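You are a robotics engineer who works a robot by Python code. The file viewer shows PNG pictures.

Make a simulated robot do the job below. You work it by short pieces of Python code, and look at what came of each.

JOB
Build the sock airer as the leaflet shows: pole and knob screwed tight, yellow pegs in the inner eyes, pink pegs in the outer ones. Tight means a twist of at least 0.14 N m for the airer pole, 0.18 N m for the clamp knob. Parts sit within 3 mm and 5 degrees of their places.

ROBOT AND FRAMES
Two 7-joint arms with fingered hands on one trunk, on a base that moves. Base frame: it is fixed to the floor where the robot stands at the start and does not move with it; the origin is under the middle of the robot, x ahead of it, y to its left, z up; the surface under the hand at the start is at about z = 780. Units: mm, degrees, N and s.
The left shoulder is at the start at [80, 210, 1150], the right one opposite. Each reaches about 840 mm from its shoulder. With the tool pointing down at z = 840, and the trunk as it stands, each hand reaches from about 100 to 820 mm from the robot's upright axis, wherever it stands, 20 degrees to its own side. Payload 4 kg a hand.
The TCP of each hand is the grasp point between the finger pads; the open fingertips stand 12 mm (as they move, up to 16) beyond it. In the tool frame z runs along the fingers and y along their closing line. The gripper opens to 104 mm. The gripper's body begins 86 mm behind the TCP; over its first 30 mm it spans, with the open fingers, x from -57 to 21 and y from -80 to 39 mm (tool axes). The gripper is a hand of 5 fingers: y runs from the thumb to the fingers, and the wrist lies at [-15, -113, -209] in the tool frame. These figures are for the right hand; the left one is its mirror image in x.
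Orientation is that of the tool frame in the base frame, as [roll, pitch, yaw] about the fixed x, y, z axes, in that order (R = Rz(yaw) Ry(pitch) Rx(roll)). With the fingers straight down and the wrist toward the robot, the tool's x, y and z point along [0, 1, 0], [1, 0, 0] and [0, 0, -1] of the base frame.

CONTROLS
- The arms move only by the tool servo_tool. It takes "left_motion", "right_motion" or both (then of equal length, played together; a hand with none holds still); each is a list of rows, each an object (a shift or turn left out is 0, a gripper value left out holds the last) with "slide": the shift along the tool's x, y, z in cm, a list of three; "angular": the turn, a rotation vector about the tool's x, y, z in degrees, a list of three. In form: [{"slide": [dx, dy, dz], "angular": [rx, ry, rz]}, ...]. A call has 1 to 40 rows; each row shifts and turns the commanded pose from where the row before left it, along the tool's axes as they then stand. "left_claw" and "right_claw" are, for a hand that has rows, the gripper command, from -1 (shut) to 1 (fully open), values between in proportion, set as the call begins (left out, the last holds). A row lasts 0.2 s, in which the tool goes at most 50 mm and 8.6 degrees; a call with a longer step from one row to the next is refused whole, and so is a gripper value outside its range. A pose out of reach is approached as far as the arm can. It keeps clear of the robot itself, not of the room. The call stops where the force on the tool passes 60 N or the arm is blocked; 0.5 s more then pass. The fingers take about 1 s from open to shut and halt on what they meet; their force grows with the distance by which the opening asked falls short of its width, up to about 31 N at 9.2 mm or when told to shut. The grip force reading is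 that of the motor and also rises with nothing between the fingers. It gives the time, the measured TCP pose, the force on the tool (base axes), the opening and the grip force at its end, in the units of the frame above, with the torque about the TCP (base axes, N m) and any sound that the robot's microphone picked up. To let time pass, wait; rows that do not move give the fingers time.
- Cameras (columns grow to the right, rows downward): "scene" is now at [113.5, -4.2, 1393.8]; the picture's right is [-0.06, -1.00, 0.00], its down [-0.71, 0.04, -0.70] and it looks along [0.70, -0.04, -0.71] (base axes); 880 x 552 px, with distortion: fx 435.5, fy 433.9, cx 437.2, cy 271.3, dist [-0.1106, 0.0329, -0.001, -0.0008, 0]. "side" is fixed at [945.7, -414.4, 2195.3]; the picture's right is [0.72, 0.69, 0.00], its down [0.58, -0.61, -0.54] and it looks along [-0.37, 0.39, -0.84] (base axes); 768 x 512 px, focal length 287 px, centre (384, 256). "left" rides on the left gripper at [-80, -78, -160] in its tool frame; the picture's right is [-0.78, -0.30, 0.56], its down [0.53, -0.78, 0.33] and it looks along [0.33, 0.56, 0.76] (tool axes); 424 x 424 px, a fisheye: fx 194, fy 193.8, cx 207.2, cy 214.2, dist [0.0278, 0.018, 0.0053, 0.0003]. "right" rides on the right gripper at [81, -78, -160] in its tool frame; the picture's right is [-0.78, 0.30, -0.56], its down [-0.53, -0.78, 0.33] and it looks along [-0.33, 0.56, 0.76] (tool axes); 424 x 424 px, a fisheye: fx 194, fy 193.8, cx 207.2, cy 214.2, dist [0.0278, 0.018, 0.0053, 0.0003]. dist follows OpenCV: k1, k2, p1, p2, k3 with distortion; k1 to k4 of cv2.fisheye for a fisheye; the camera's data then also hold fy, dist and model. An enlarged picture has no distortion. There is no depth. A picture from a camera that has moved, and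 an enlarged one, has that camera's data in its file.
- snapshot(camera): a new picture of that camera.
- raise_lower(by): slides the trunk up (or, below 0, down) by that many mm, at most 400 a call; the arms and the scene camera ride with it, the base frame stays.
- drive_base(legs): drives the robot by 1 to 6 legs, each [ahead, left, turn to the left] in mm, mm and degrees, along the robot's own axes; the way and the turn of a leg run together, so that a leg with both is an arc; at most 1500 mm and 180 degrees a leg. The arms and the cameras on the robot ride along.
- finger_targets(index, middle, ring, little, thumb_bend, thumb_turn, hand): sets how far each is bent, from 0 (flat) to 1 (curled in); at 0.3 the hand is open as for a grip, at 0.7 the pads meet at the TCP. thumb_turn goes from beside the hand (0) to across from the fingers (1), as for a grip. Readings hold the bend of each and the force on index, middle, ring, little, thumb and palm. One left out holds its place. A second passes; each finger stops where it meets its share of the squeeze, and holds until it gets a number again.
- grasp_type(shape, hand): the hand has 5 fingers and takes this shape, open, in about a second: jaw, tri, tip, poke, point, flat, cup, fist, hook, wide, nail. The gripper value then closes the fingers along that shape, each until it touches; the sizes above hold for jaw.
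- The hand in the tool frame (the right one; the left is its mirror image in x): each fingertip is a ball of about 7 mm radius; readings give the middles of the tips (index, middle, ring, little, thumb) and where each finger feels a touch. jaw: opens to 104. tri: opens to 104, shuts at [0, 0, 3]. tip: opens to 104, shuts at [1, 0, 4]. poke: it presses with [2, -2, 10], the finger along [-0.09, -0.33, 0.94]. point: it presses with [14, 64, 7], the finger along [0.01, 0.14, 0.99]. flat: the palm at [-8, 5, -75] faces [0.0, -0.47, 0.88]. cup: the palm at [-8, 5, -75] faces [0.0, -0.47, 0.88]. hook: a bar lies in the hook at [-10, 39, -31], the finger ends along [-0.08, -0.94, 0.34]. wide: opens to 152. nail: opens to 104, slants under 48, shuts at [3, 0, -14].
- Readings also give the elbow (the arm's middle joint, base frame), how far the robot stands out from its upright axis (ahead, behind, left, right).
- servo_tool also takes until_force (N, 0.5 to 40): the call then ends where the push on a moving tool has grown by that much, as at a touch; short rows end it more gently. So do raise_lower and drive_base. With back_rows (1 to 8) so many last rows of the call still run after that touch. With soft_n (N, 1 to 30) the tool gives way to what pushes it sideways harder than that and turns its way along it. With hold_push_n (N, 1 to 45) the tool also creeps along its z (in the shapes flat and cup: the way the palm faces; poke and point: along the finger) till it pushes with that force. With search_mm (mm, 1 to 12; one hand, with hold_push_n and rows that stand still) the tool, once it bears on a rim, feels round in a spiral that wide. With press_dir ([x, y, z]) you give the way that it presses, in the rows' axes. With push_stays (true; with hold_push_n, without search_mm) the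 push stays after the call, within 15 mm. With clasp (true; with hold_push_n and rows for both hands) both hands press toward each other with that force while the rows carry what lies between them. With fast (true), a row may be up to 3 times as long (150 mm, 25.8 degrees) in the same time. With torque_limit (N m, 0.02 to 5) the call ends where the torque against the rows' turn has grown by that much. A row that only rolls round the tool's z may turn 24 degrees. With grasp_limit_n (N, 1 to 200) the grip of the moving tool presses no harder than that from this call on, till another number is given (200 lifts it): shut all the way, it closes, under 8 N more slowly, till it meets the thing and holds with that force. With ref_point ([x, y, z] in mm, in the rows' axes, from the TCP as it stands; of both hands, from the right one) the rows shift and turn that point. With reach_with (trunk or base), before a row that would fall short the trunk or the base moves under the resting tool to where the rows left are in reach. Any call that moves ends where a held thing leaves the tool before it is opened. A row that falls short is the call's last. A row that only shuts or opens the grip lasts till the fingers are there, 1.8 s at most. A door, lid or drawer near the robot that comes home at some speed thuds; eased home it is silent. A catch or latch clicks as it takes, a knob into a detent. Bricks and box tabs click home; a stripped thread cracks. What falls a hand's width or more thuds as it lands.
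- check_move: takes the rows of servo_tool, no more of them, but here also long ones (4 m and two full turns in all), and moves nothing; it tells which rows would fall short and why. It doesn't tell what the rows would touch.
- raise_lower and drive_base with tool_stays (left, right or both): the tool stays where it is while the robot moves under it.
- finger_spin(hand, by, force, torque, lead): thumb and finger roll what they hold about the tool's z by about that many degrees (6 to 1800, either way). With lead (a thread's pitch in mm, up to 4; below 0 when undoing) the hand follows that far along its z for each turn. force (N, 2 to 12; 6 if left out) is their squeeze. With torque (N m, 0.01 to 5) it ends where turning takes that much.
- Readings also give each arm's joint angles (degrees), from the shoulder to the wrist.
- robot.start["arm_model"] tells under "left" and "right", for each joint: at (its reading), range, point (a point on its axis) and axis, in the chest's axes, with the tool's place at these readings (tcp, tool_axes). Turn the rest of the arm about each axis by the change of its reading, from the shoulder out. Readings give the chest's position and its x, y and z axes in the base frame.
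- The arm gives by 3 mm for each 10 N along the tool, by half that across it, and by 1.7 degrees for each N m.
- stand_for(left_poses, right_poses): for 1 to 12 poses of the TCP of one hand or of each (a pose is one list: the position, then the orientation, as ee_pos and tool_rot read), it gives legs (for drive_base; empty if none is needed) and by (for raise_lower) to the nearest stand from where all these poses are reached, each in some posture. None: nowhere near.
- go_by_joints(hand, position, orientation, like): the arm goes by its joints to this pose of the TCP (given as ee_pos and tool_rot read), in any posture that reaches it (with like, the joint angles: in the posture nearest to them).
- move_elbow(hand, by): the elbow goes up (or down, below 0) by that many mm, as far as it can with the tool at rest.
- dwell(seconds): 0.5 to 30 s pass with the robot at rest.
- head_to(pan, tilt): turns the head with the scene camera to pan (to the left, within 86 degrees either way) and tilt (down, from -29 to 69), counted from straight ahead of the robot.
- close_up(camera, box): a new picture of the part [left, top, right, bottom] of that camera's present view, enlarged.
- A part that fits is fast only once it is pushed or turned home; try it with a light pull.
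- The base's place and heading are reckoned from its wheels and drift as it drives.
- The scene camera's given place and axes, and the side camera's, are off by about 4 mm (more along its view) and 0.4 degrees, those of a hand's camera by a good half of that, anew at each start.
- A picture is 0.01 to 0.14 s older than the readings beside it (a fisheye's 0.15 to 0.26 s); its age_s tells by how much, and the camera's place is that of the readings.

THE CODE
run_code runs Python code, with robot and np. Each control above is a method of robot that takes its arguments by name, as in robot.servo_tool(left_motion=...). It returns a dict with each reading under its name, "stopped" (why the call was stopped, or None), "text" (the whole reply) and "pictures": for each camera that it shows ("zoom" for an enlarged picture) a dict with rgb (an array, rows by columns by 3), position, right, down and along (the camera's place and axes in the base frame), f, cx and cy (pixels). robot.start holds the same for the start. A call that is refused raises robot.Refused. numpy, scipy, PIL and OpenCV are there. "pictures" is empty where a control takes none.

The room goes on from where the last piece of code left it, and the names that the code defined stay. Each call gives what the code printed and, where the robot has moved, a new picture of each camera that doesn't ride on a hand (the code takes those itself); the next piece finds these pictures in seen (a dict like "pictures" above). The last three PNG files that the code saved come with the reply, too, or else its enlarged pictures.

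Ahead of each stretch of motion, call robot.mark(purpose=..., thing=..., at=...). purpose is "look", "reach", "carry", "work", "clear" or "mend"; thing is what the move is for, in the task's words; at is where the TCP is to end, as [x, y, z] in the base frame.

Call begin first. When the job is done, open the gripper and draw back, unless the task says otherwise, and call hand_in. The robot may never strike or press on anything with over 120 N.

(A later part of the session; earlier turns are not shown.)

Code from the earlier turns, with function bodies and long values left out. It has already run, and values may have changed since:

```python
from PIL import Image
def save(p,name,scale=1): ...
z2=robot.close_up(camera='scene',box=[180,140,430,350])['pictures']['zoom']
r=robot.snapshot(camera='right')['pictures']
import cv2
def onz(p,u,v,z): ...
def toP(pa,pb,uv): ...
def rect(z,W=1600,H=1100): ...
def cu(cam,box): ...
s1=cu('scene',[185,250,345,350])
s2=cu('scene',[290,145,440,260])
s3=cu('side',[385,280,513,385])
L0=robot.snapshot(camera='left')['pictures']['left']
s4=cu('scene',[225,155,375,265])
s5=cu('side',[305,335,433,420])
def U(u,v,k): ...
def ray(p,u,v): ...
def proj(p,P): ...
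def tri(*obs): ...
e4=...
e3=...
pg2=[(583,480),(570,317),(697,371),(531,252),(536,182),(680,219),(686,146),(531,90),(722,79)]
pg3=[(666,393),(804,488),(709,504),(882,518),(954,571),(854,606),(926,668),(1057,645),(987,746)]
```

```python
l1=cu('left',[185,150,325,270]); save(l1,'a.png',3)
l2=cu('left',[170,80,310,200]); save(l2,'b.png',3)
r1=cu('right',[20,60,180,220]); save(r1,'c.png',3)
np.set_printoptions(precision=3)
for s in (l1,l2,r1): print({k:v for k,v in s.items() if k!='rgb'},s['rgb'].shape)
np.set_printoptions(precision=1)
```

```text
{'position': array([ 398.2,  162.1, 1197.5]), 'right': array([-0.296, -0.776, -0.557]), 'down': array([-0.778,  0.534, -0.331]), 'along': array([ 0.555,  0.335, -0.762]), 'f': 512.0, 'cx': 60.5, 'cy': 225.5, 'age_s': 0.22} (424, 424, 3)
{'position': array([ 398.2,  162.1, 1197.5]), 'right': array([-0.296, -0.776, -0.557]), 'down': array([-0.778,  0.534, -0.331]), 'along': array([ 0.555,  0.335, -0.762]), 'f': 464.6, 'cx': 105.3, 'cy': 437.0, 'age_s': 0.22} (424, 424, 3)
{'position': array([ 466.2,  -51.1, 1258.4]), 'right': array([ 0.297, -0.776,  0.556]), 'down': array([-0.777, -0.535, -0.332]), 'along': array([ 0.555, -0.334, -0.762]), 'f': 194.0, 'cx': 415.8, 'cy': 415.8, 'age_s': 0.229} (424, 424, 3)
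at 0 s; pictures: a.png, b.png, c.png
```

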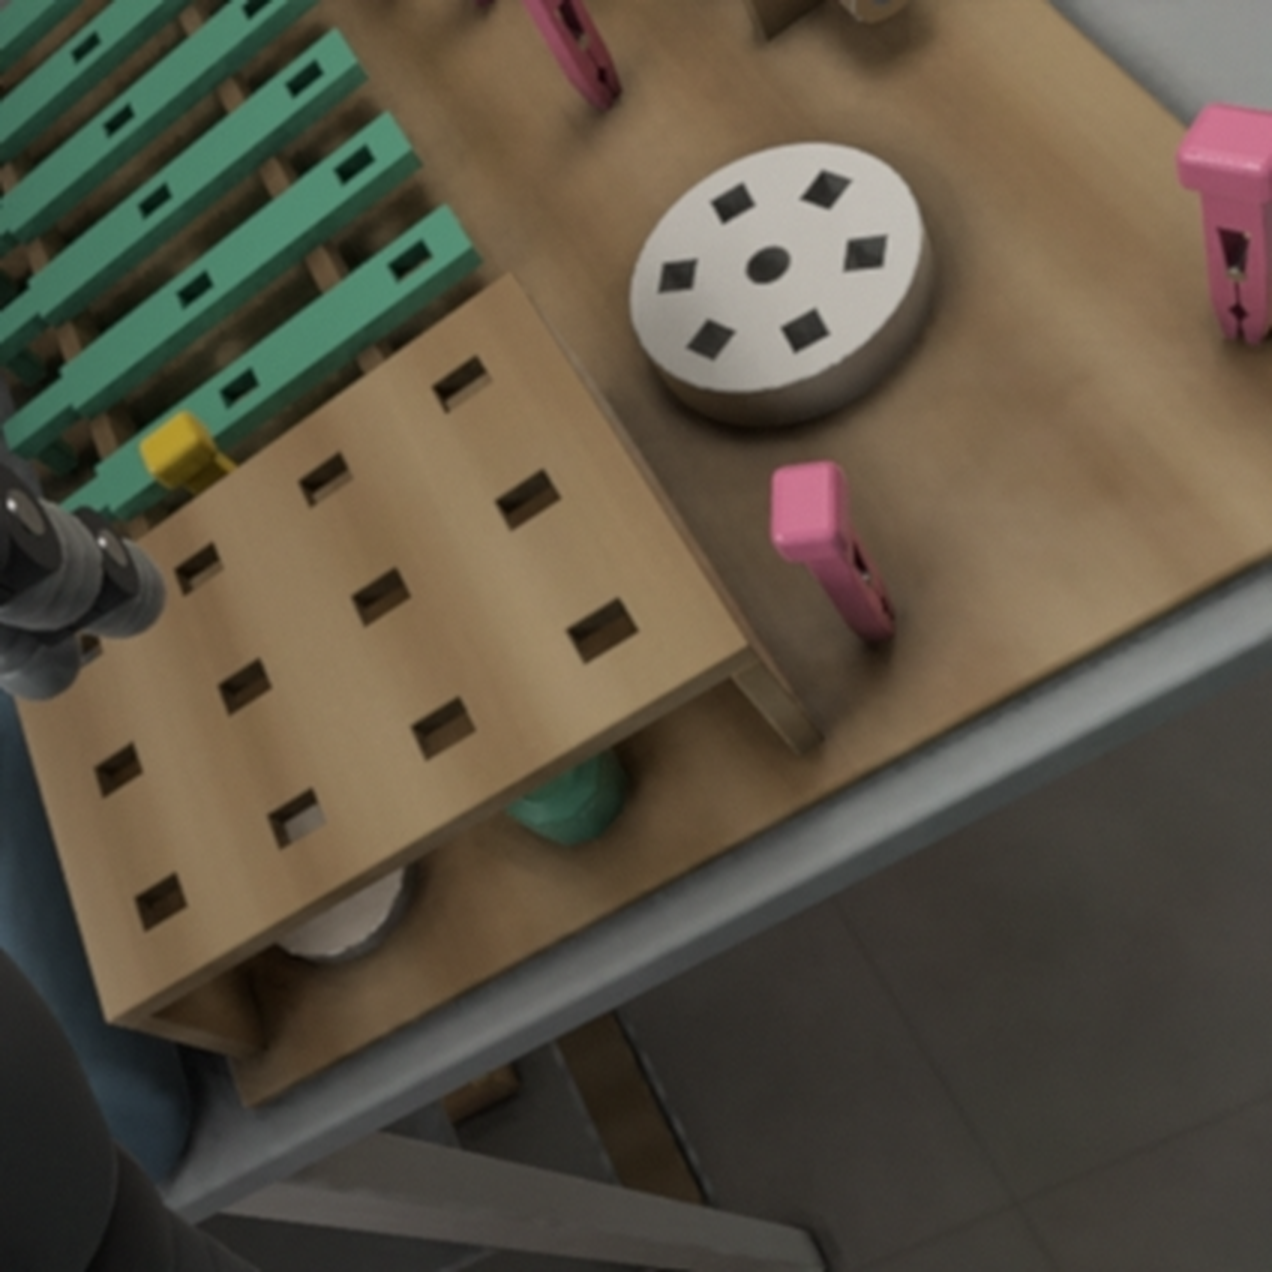

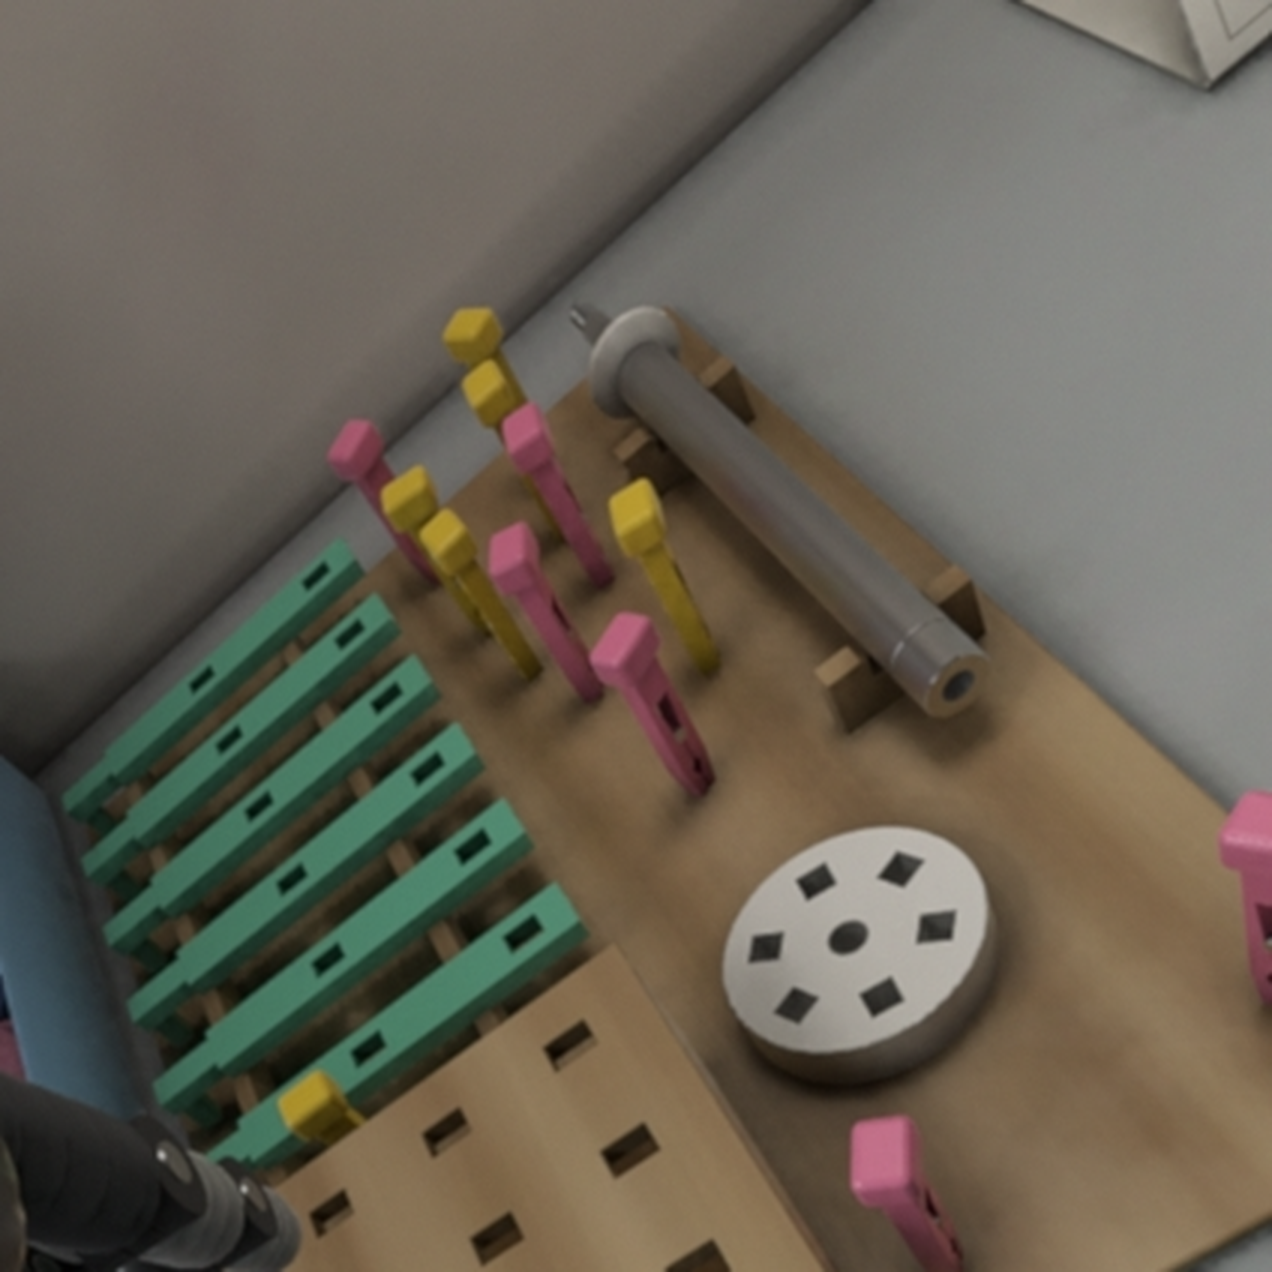

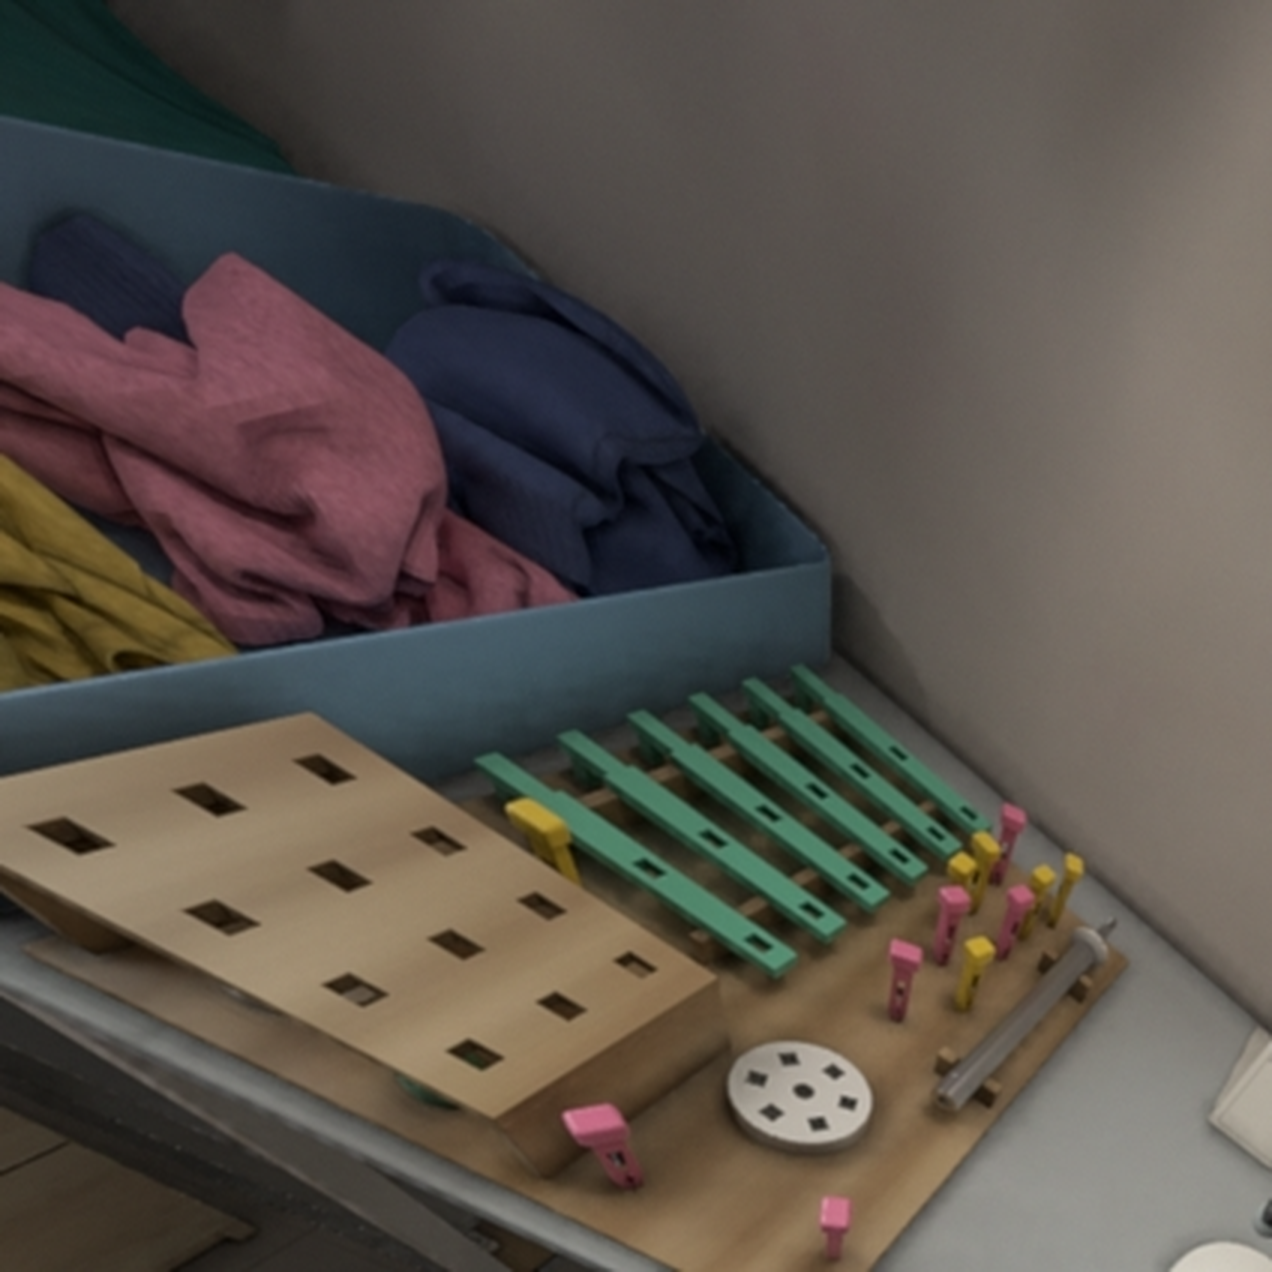

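```python
from scipy.spatial.transform import Rotation as Rot
from scipy.optimize import least_squares
CAL={k:np.zeros(6) for k in ('scene','side','left','right')}   # t(mm) and rotvec(deg) in camera axes
def corr(p,cam,e=None):
    e=CAL[cam] if e is None else e
    B=np.stack([p['right'],p['down'],p['along']],1); u,_,vt=np.linalg.svd(B); B=u@vt
    q=dict(p); q['position']=p['position']+B@e[:3]
    B2=B@Rot.from_rotvec(np.radians(e[3:6])).as_matrix()
    q['right'],q['down'],q['along']=B2.T
    return q
OBS=[]
def add(name,cam,p,uv,k=1,sig=1.0): OBS.append((name,cam,p,np.array(U(*uv,k)),sig))
el2=[(368,1048),(522,931),(327,958),(473,846),(292,878),(427,767),(259,806),(386,697),(229,739),(349,633),(201,678),(315,575)]
er1=[(650,868),(759,942),(713,838),(812,911),(769,813),(860,883),(817,791),(902,857),(860,770),(939,834),(898,753),(971,815)]
for i in range(12):
    n=f'eye{i}'; add(n,'scene',s4,e4[i],1.5,.8); add(n,'side',s3,e3[i],2,.6); add(n,'left',l2,el2[i],3,.4); add(n,'right',r1,er1[i],3,.4)
h1=[(346,105),(557,96),(768,89),(978,81),(284,250),(504,241),(724,232),(943,224),(217,408),(447,398),(678,389),(905,380)]
hl=[None,(198,567),(325,479),(461,384),(119,770),(245,686),(381,596),(528,499),(161,901),(298,818),(443,728),(602,630)]
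hr=[(325,769),(438,840),(542,905),(636,965),(210,800),(339,876),(456,944),(561,1006),(69,835),(221,917),(356,990),(475,1054)]
for i in range(12):
    n=f'rack{i}'; add(n,'scene',s1,h1[i],1.5,.8); add(n,'right',r1,hr[i],3,.4)
    if hl[i]: add(n,'left',l1,hl[i],3,.4)
add('hub','scene',z2,(577,346),1,.8);add('hub','side',s3,(475,296),2,.6);add('hub','left',l1,(768,264),3,.4);add('hub','right',r1,(804,1091),3,.4)
def BA(extra=None,verbose=True):
    names=sorted({o[0] for o in OBS}); cams=list(CAL)
    X0=[tri(*[(corr(o[2],o[1]),o[3]) for o in OBS if o[0]==n])[0] for n in names]
    idx={n:i for i,n in enumerate(names)}
    groups={}
    for o in OBS: groups.setdefault(id(o[2]),[]).append(o)
    def res(x):
        X=x[24:].reshape(-1,3); r=[]
        for g in groups.values():
            c=g[0][1]; q=corr(g[0][2],c,x[6*cams.index(c):6*cams.index(c)+6])
            uv=proj(q,X[[idx[o[0]] for o in g]])
            r.append(((uv-np.array([o[3] for o in g]))/np.array([o[4] for o in g])[:,None]).ravel())
        for i,c in enumerate(cams):
            s=1 if c in('scene','side') else .55
            r.append(x[6*i:6*i+6]/(s*np.array([2.5,2.5,4,.25,.25,.25])))
        if extra: r.append(extra({n:X[i] for n,i in idx.items()}))
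        return np.concatenate(r)
    s=least_squares(res,np.concatenate([CAL[c] for c in cams]+X0))
    for i,c in enumerate(cams): CAL[c]=s.x[6*i:6*i+6]
    cov=np.linalg.inv(s.jac.T@s.jac); sd=np.sqrt(np.diag(cov))
    if verbose:
        print('rms',np.sqrt(np.mean(s.fun**2)),'max',np.abs(s.fun).max())
        for i,c in enumerate(cams): print(c,np.round(CAL[c],2).tolist(),np.round(sd[6*i:6*i+6],2).tolist())
    return {n:s.x[24:].reshape(-1,3)[i] for n,i in idx.items()}
def lev(X):
    a=np.array([X[f'eye{i}'][2] for i in range(12)]); b=np.array([X[f'rack{i}'][2] for i in range(12)])
    return np.concatenate([(a-a.mean())/.15,(b-b.mean())/.15])
X=BA(lev)
for n in [f'eye{i}' for i in range(12)]+[f'rack{i}' for i in range(12)]+['hub']: print(n,X[n])
```

```text
rms 0.40350206046107984 max 1.6876522635853821
scene [-0.94, 4.22, 3.72, 0.0, 0.17, 0.16] [1.42, 1.35, 1.93, 0.09, 0.1, 0.1]
side [0.06, -0.72, -1.44, 0.15, 0.04, -0.08] [2.31, 2.33, 3.72, 0.1, 0.1, 0.12]
left [-0.17, -1.3, -1.14, -0.0, 0.04, -0.0] [1.08, 1.08, 1.5, 0.09, 0.1, 0.1]
right [-0.25, -0.06, -0.68, -0.0, -0.08, -0.1] [1.09, 1.06, 1.58, 0.09, 0.1, 0.1]
eye0 [761.  268.3 821.1]
eye1 [760.5 198.1 821.1]
eye2 [813.5 267.8 821.1]
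eye3 [812.3 197.4 821.1]
eye4 [865.4 267.2 821.1]
eye5 [864.7 196.8 821.1]
eye6 [917.3 266.6 821.1]
eye7 [916.9 196.2 821.1]
eye8 [969.6 266.1 821.1]
eye9 [969.1 195.5 821.1]
eye10 [1021.6  265.5  821.2]
eye11 [1020.9  194.9  821.1]
rack0 [674.8 338.4 860.3]
rack1 [674.7 292.3 860.3]
rack2 [674.1 245.9 860.3]
rack3 [673.6 199.6 860.3]
rack4 [630.5 338.9 860.3]
rack5 [630.1 292.8 860.3]
rack6 [629.8 246.5 860.3]
rack7 [629.2 200.1 860.3]
rack8 [586.3 339.5 860.3]
rack9 [585.9 293.2 860.3]
rack10 [585.5 246.8 860.3]
rack11 [585.1 200.7 860.3]
hub [685.4 114.7 809. ]
at 0 s; pictures: none, as the robot has not moved
```

```python
def C(p,cam,uv,k=1): return (corr(p,cam),U(*uv,k))
def Z(p,cam,uv,k,z): return onz(corr(p,cam),*U(*uv,k),z)
print('rack corners top',[Z(s1,'scene',c,1.5,860.3) for c in [(253,41),(1115,8),(1023,462)]], Z(l1,'left',(108,1021),3,860.3))
print('rack leg foot', tri(C(s1,'scene',(1093,678),1.5),C(l1,'left',(824,740),3)), tri(C(s1,'scene',(1063,681),1.5),C(l1,'left',(806,757),3)))
print('rack underside', tri(C(s1,'scene',(997,493),1.5),C(l1,'left',(731,679),3)))
print('board FL', tri(C(s1,'scene',(137,770),1.5),C(l1,'left',(247,1102),3),C(r1,'right',(23,945),3)))
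print('board BR',tri(C(s2,'scene',(977,213),1.5),C(s3,'side',(914,975),2),C(r1,'right',(1127,961),3),C(l2,'left',(670,305),3)))
print('pole bottom',tri(C(s2,'scene',(860,748),1.5),C(s3,'side',(465,457),2),C(l2,'left',(958,685),3)))
print('pole top',tri(C(s2,'scene',(877,145),1.5),C(s3,'side',(966,908),2),C(l2,'left',(576,311),3)))
for z in (793,795,797): print('washer',Z(s1,'scene',(460,535),1.5,z))
for z in (810,815,820): print('knob',Z(s1,'scene',(783,530),1.5,z))
print('knob base front',Z(s1,'scene',(797,662),1.5,786),Z(l1,'left',(572,843),3,786))
r2=cu('right',[165,200,245,280]); save(r2,'a.png',2.5)
l3=cu('left',[335,55,420,125]); save(l3,'b.png',2.5)
sd=robot.snapshot(camera='side')['pictures']['side']; 
s6=cu('side',[280,80,768,512]); save(s6,'c.png',2)
```

```text
rack corners top [array([697.2, 365.4, 860.3]), array([696.1, 171.9, 860.3]), array([561.5, 173.3, 860.3])] [563.8 366.7 860.3]
rack leg foot (array([561.9, 174. , 786.6]), [0.1, 0.1]) (array([559.5, 179.9, 789. ]), [0.4, 0.4])
rack underside (array([561.7, 181.4, 850. ]), [0.8, 0.8])
board FL (array([554.3, 375.5, 782.5]), [0.5, 1.0, 1.3])
board BR (array([1047.2,    8.6,  785.8]), [1.5, 1.1, 3.3, 2.1])
pole bottom (array([739.1,  44.1, 813.8]), [0.5, 0.6, 0.4])
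pole top (array([1046.9,   41.5,  815. ]), [1.1, 0.7, 1.2])
washer [605.3 317.7 793. ]
washer [603.7 316.6 795. ]
washer [602.  315.5 797. ]
knob [588.3 239.1 810. ]
knob [584.2 237.  815. ]
knob [580.1 234.9 820. ]
knob base front [570.8 239.  786. ] [572.5 246.8 786. ]
at 0 s; pictures: a.png, b.png, c.png
```

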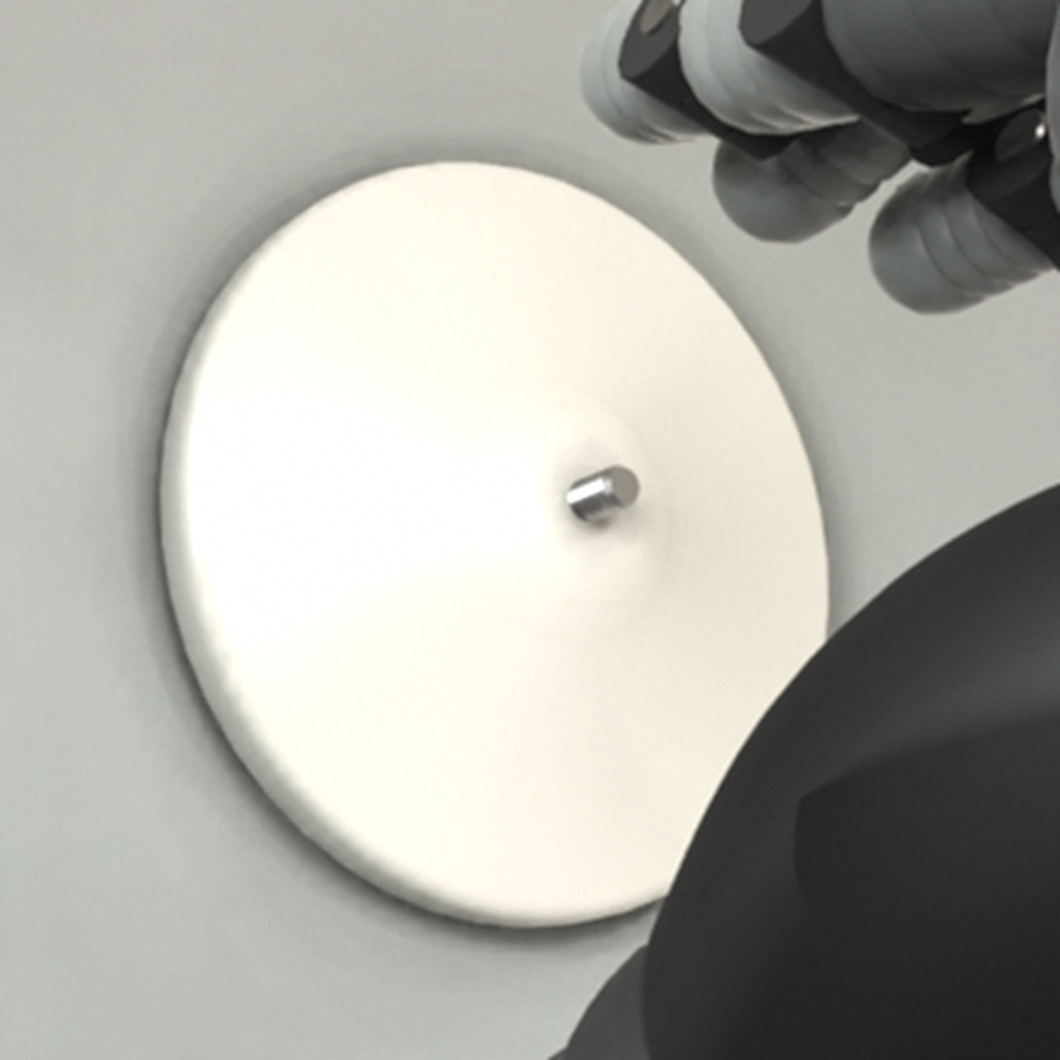

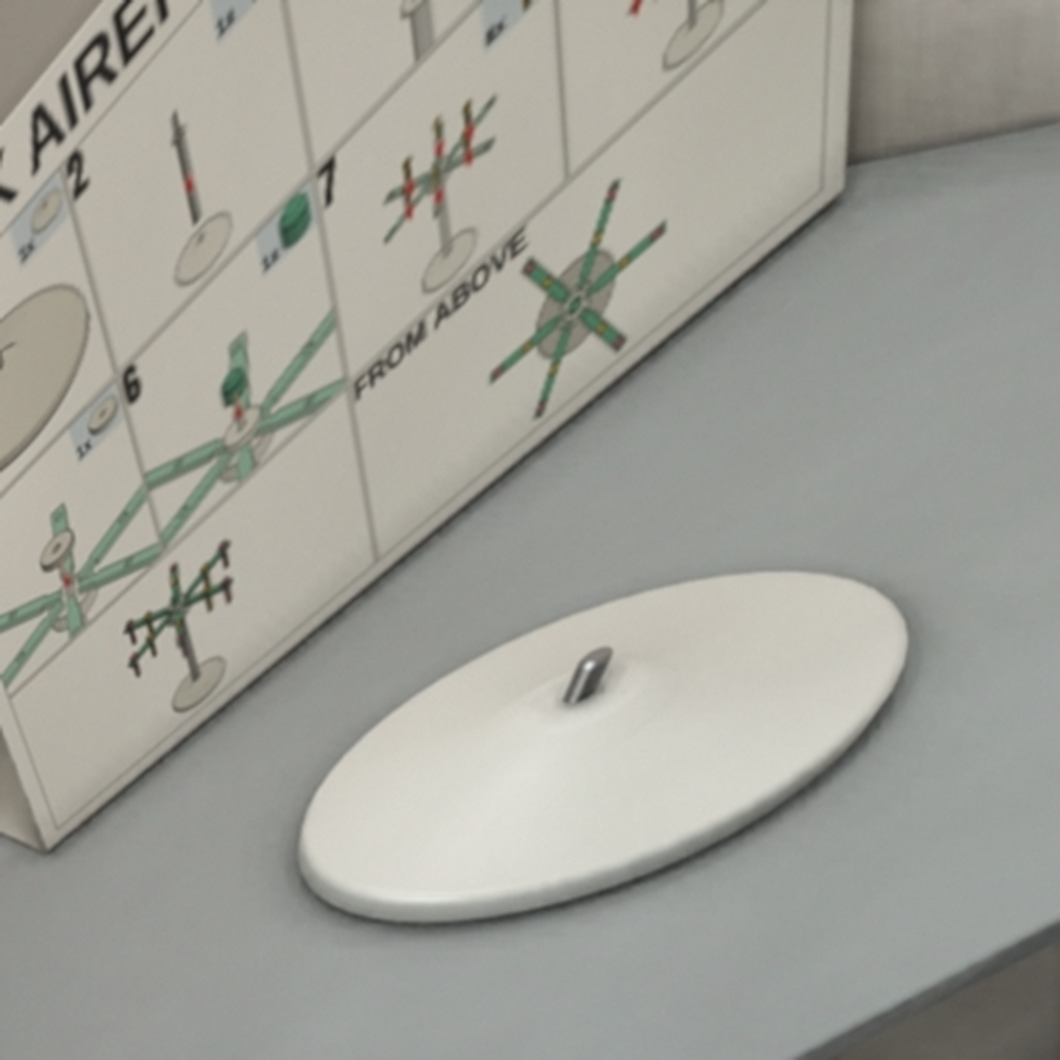

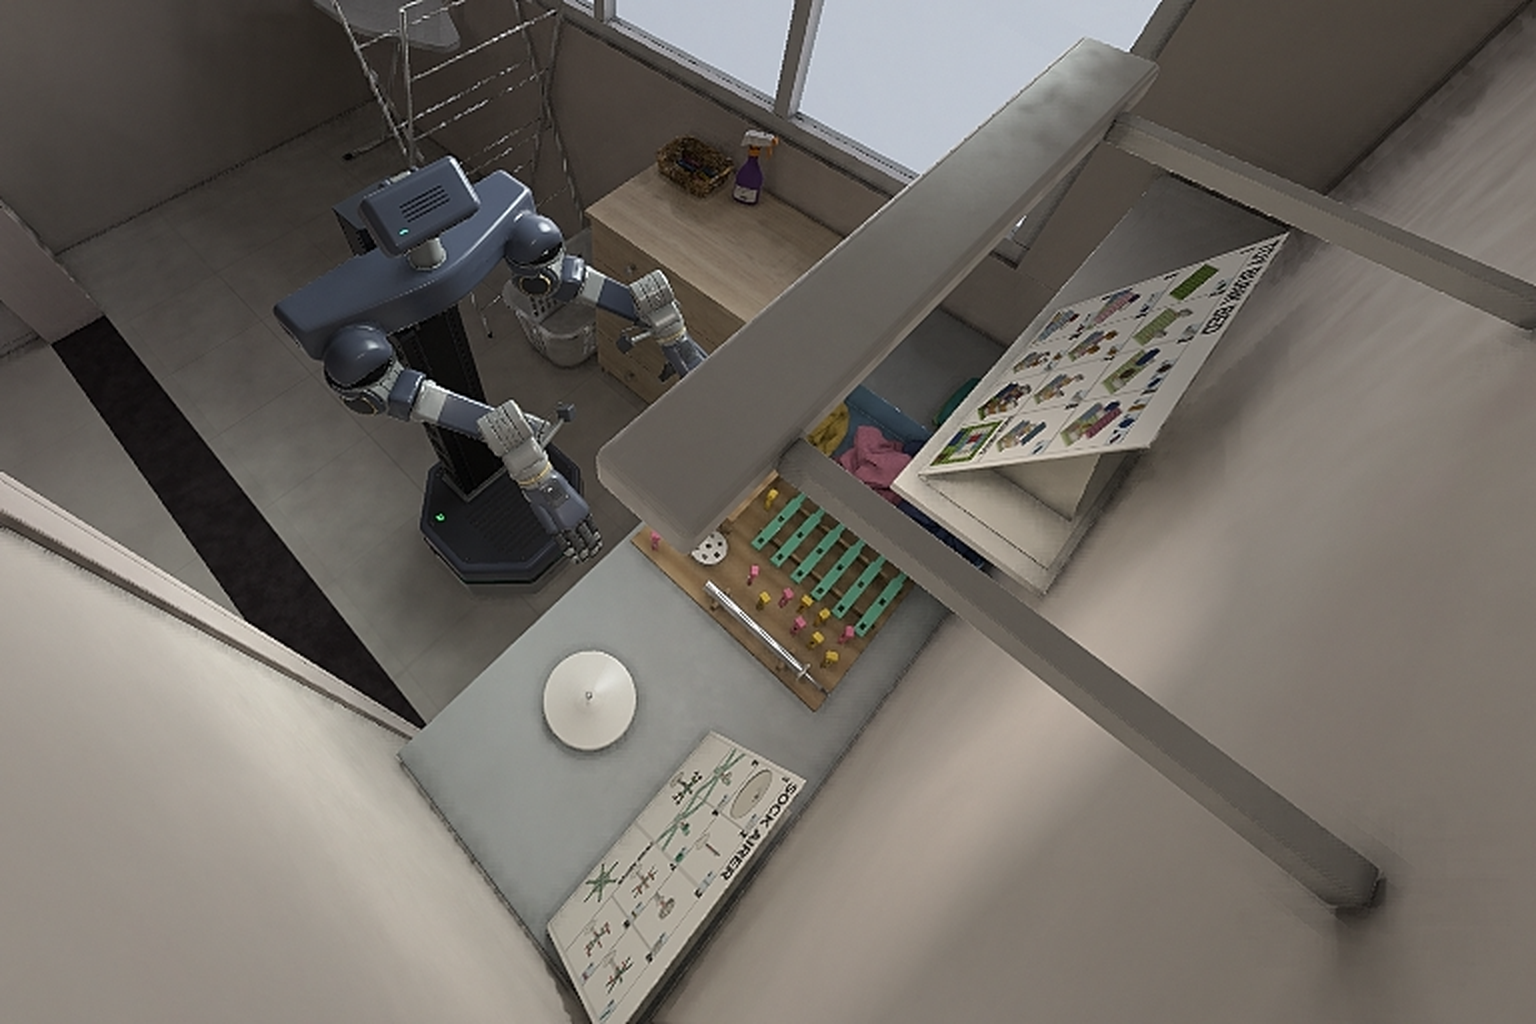

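```python
print('stud top',tri(C(r2,'right',(622,485),2.5),C(l3,'left',(600,654),2.5),C(s5,'side',(570,344),1.5)))
print('stud base',tri(C(r2,'right',(589,505),2.5),C(l3,'left',(576,696),2.5)))
for c in [(398,372),(749,362),(575,178),(570,553)]: print('foot rim',Z(s5,'side',c,1.5,786))
sc0=robot.start['pictures']['scene']
print('table FR',Z(sc0,'scene',(749,328),1,780),Z(s6,'side',(400,757),2,780))
print('table front',Z(sc0,'scene',(420,349),1,780),Z(sc0,'scene',(100,355),1,780))
print('table back',Z(sc0,'scene',(420,158),1,780),Z(s6,'side',(860,720),2,780))
print('leaflet BL',Z(sc0,'scene',(481,200),1,780),Z(s6,'side',(712,732),2,780),'BR',Z(sc0,'scene',(655,196),1,780))
print('leaflet TL',tri(C(sc0,'scene',(480,64),1),C(s6,'side',(806,781),2)))
# wall plane x=1110
def onx(p,cam,uv,k,x):
    q=corr(p,cam); d=ray(q,*U(*uv,k)); return q['position']+d*(x-q['position'][0])/d[0]
for x in (1110,1130):
    print('lamp bracket at wall',onx(s6,'side',(1360,895),2,x),'shelf corner at wall',onx(s6,'side',(1044,592),2,x))
R0=r['right']
print('basket corner',tri(C(r1,'right',(828,558),3),C(sc0,'scene',(255,140),1)))
```

```text
stud top (array([ 719. , -279. ,  831.3]), [1.7, 1.7, 0.8])
stud base (array([ 717.9, -277.8,  817.8]), [0.6, 0.6])
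foot rim [ 658.7 -345.3  786. ]
foot rim [ 784.5 -217.   786. ]
foot rim [ 654.7 -214.8  786. ]
foot rim [ 782.  -342.7  786. ]
table FR [ 526.2 -599.6  780. ] [ 534.8 -596.9  780. ]
table front [527.4  -1.1 780. ] [539.9 554.2 780. ]
table back [1131.   -22.4  780. ] [1119.    57.2  780. ]
leaflet BL [ 934.8 -158.3  780. ] [ 927.6 -157.4  780. ] BR [ 931.6 -589.2  780. ]
leaflet TL (array([1076.1, -158.4, 1043.9]), [0.4, 0.4])
lamp bracket at wall [1110.  -269.8 1950.2] shelf corner at wall [1110.   87. 1455.]
lamp bracket at wall [1130.  -252.1 1920.2] shelf corner at wall [1130.   148.1 1364.6]
basket corner (array([1096.4,  381.5,  872.1]), [0.3, 0.3])
at 0 s; pictures: none, as the robot has not moved
```

```python
AM=robot.start['arm_model']
def rodr(a,t):
    K=np.array([[0,-a[2],a[1]],[a[2],0,-a[0]],[-a[1],a[0],0]]); return np.eye(3)+np.sin(t)*K+(1-np.cos(t))*K@K
MD={h:dict(at=np.array(m['at']),rng=np.array(m['range']),pt=np.array(m['point']),ax=np.array([np.array(a)/np.linalg.norm(a) for a in m['axis']]),tcp=np.array(m['tcp']),R=np.array(m['tool_axes']).T) for h,m in AM.items()}
def fk(h,q):
    m=MD[h]; R=np.eye(3); t=np.zeros(3); P=[];A=[]
    for i in range(7):
        P.append(R@m['pt'][i]+t); A.append(R@m['ax'][i])
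        Ri=rodr(m['ax'][i],np.radians(q[i]-m['at'][i])); t=R@(m['pt'][i]-Ri@m['pt'][i])+t; R=R@Ri
    return R@m['tcp']+t,R@m['R'],np.array(P),np.array(A)
def ik(h,p,Rg,q0,it=60,center=.05):
    m=MD[h]; q=np.array(q0,float); lo,hi=m['rng'].T; mid=(lo+hi)/2; half=(hi-lo)/2
    for k in range(it):
        pp,RR,P,A=fk(h,q)
        e=np.concatenate([(p-pp)/200,Rot.from_matrix(Rg@RR.T).as_rotvec()])
        J=np.concatenate([np.cross(A,pp-P).T/200,A.T])
        Jp=J.T@np.linalg.inv(J@J.T+1e-3*np.eye(6))
        s=(q-mid)/half
        dq=Jp@e
        if k<it-8: dq=dq+(np.eye(7)-Jp@J)@(-center*(s+8*s**7))
        n=np.abs(dq).max(); dq*=min(1,.35/max(n,1e-9))
        q=np.clip(q+np.degrees(dq),lo,hi)
    pp,RR,P,A=fk(h,q)
    err=np.linalg.norm(p-pp)+3*np.degrees(np.linalg.norm(Rot.from_matrix(Rg@RR.T).as_rotvec()))
    return q,err,np.minimum(q-lo,hi-q).min(),P
def Rz(a): return Rot.from_euler('z',a,degrees=True).as_matrix()
def Ry(a): return Rot.from_euler('y',a,degrees=True).as_matrix()
def Rx(a): return Rot.from_euler('x',a,degrees=True).as_matrix()
RD=np.array([[0,1,0],[1,0,0],[0,0,-1.]]).T
def down(yaw,tilt=0,tx=0): return Rz(yaw)@RD@Ry(tilt)@Rx(tx)   # yaw = heading of tool y
def ikw(h,p,Rg,stand,q0=None,**kw):
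    bx,by,bh,cz=stand; B=Rz(bh); pc=B.T@(np.array(p,float)-[bx,by,cz])
    best=None
    for s in ([q0] if q0 is not None else [MD[h]['at'],MD[h]['at']*[-.5,1,-1,.8,-1,.7,0]]):
        r=ik(h,pc,B.T@Rg,s,**kw)
        sc=(r[1]>1)*1000+r[1]-r[2]
        if best is None or sc<best[0]: best=(sc,r)
    q,err,mg,P=best[1]
    return q,err,mg,(B@P.T).T+[bx,by,cz]
for h in MD:
    P=MD[h]['pt']; print(np.linalg.norm(P[3]-P[1]),np.linalg.norm(P[5]-P[3]),MD[h]['R'].T@(P[5]-MD[h]['tcp']))
import time;t0=time.time()
for stand in [(300,-20,0,1300),(330,-50,0,1350)]:
    print(stand)
    for h,p,y in [('left',(1021,280,815),0),('left',(1010,88,862),-30),('left',(761,280,815),0),('left',(880,43,814),-90),('left',(719,-279,1140),-60),('right',(719,-279,1140),0),('right',(904,-279,1180),0),('right',(534,-279,1180),0),('right',(928,97,862),30),('left',(534,-279,1180),-60),('left',(719,-94,1180),-30)]:
        q,e,m,P=ikw(h,p,down(y),stand); print(h,p,y,q,round(e,1),round(m),P[3])
print(time.time()-t0)
```

```text
300.7146820492807 300.6680062793513 [  15.  -113.4 -209.3]
300.6510602010244 300.62370166039807 [ -15.  -113.5 -209.2]
(300, -20, 0, 1300)
left (1021, 280, 815) 0 [ 12.7  66.6  18.5   2.   -4.7 -23.4 -21.8] 115.8 0 [ 641.2  242.4 1162.4]
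left (1010, 88, 862) -30 [ -5.9  58.9  16.1  17.   10.2 -44.7 -41.6] 0.0 15 [ 623.9  158.5 1127.8]
left (761, 280, 815) 0 [ 31.4   1.8 -10.3  89.3  15.3 -57.  -25.4] 0.0 58 [368.1 187.2 998.2]
left (880, 43, 814) -90 [  -5.8   53.    12.2   18.1   28.5  -73.7 -100.4] 0.0 16 [ 605.1  162.2 1102.9]
left (719, -279, 1140) -60 [-25.3  72.4 -48.8  69.1  43.7 -83.2  16.3] 0.0 32 [ 640.    82.7 1195.5]
right (719, -279, 1140) 0 [-47.   93.   77.9 125.1 -63.3 -90.  -76.5] 0.0 22 [ 568.8    1.9 1310.2]
right (904, -279, 1180) 0 [ 40.3  75.8 -51.4  82.   49.5 -91.1  23.8] 0.0 24 [ 587.8 -428.7 1212.9]
right (534, -279, 1180) 0 [  99.7   75.5  -27.2  147.   110.2 -108.2   45.1] 19.6 0 [ 321.6 -510.9 1205.8]
right (928, 97, 862) 30 [-24.3  53.5 -20.   27.5  13.2 -42.9   5.1] 0.0 25 [ 591.3 -142.1 1105.5]
left (534, -279, 1180) -60 [-29.1  89.  -70.   91.5  58.  -89.5  54.7] 0.0 25 [ 649.7   60.2 1286.8]
left (719, -94, 1180) -30 [  9.9  91.5 -71.5 103.3  63.1 -89.7  59.4] 0.0 25 [ 670.8  259.8 1300.4]
(330, -50, 0, 1350)
left (1021, 280, 815) 0 [ 10.7  51.3  44.5  18.1  -6.3 -31.9 -47.6] 42.1 16 [ 632.8  187.5 1150.4]
left (1010, 88, 862) -30 [ -3.6  50.7  15.9  22.1  15.3 -43.4 -48.3] 0.0 20 [ 628.1  140.1 1144.2]
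left (761, 280, 815) 0 [ -7.3  -1.2  36.   82.4  22.9 -50.2 -38.3] 0.0 65 [ 384.8  150.9 1049. ]
left (880, 43, 814) -90 [  -2.8   46.9   12.3   18.9   29.6  -71.6 -106.5] 0.0 17 [ 613.9  145.4 1129.6]
left (719, -279, 1140) -60 [-19.1  63.1 -54.2  82.   40.4 -82.6  21. ] 0.0 32 [ 661.8   89.  1202.8]
right (719, -279, 1140) 0 [-56.9  82.5  86.6 133.5 -51.2 -87.9 -74.4] 0.0 13 [ 554.    -0.6 1308.5]
right (904, -279, 1180) 0 [-33.8  69.7  59.5  92.6 -41.8 -92.2 -39.9] 0.0 23 [ 629.9  -91.8 1235.1]
right (534, -279, 1180) 0 [ 106.8   56.9  -23.2  147.   113.5 -115.    39.4] 103.2 0 [ 331.2 -489.2 1169.1]
right (928, 97, 862) 30 [-30.4  53.1 -20.1  18.1   9.6 -33.8  11.7] 0.0 16 [ 609.5 -150.7 1153.9]
left (534, -279, 1180) -60 [-26.5  84.  -76.3 102.3  53.1 -88.8  63.7] 0.0 26 [ 683.8   43.9 1313.1]
left (719, -94, 1180) -30 [ 16.3  85.6 -77.6 114.8  57.3 -87.9  64.8] 0.0 27 [ 689.8  262.2 1321.8]
2.666571617126465
at 0 s; pictures: none, as the robot has not moved
```

```python
def fitcirc(p,cam,pts,k,z):
    P=np.array([Z(p,cam,c,k,z)[:2] for c in pts])
    A=np.c_[2*P,np.ones(len(P))]; s=np.linalg.lstsq(A,(P**2).sum(1),rcond=None)[0]
    r=np.sqrt(s[2]+s[0]**2+s[1]**2); return s[:2],round(r,1),round(float(np.std(np.linalg.norm(P-s[:2],axis=1))),2)
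def circ(c,r,n=60):
    t=np.linspace(0,2*np.pi,n); return np.c_[c[0]+r*np.cos(t),c[1]+r*np.sin(t),np.full(n,c[2])]
def draw(p,cam,curves,name,k=1.5,crop=None,col=(255,0,0)):
    im=cv2.resize(p['rgb'],None,fx=k,fy=k,interpolation=cv2.INTER_CUBIC); q=corr(p,cam)
    for c in curves:
        uv=(proj(q,np.atleast_2d(c))+.5)*k-.5
        if not np.all(np.isfinite(uv)) or np.abs(uv).max()>1e5: continue
        if len(uv)==1: cv2.drawMarker(im,tuple(np.round(uv[0]).astype(int)),col,cv2.MARKER_CROSS,9,1)
        else: cv2.polylines(im,[np.round(uv*16).astype(np.int32)],False,col,1,cv2.LINE_AA,4)
    if crop: im=im[crop[1]:crop[3],crop[0]:crop[2]]
    Image.fromarray(im).save(name)
wt=[(327,570),(340,610),(380,632),(440,638),(510,620),(570,575),(591,530),(340,522)]
for z in (792,794,796,798): print(z,fitcirc(s1,'scene',wt,1.5,z))
print('bottom',fitcirc(s1,'scene',[(365,648),(400,660),(440,662),(520,640),(590,575),(605,535)],1.5,786))
s7=cu('scene',[300,235,447,327]); save(s7,'b.png',1.5)
s8=cu('side',[395,310,480,380]); save(s8,'c.png',2)
draw(s1,'scene',[circ((603.5,316.5,795),28),circ((603.5,316.5,786),28),circ((585,238,786),15),circ((585,238,809),15),circ((585,238,814),11)],'a.png',2.5,crop=(400,700,1700,1250))
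```

```text
792 (array([605.9, 317.4]), np.float64(28.7), 0.45)
794 (array([604.3, 316.4]), np.float64(28.6), 0.45)
796 (array([602.6, 315.3]), np.float64(28.5), 0.45)
798 (array([601. , 314.2]), np.float64(28.4), 0.45)
bottom (array([604.4, 317.5]), np.float64(28.9), 0.17)
at 0 s; pictures: b.png, c.png, a.png
```

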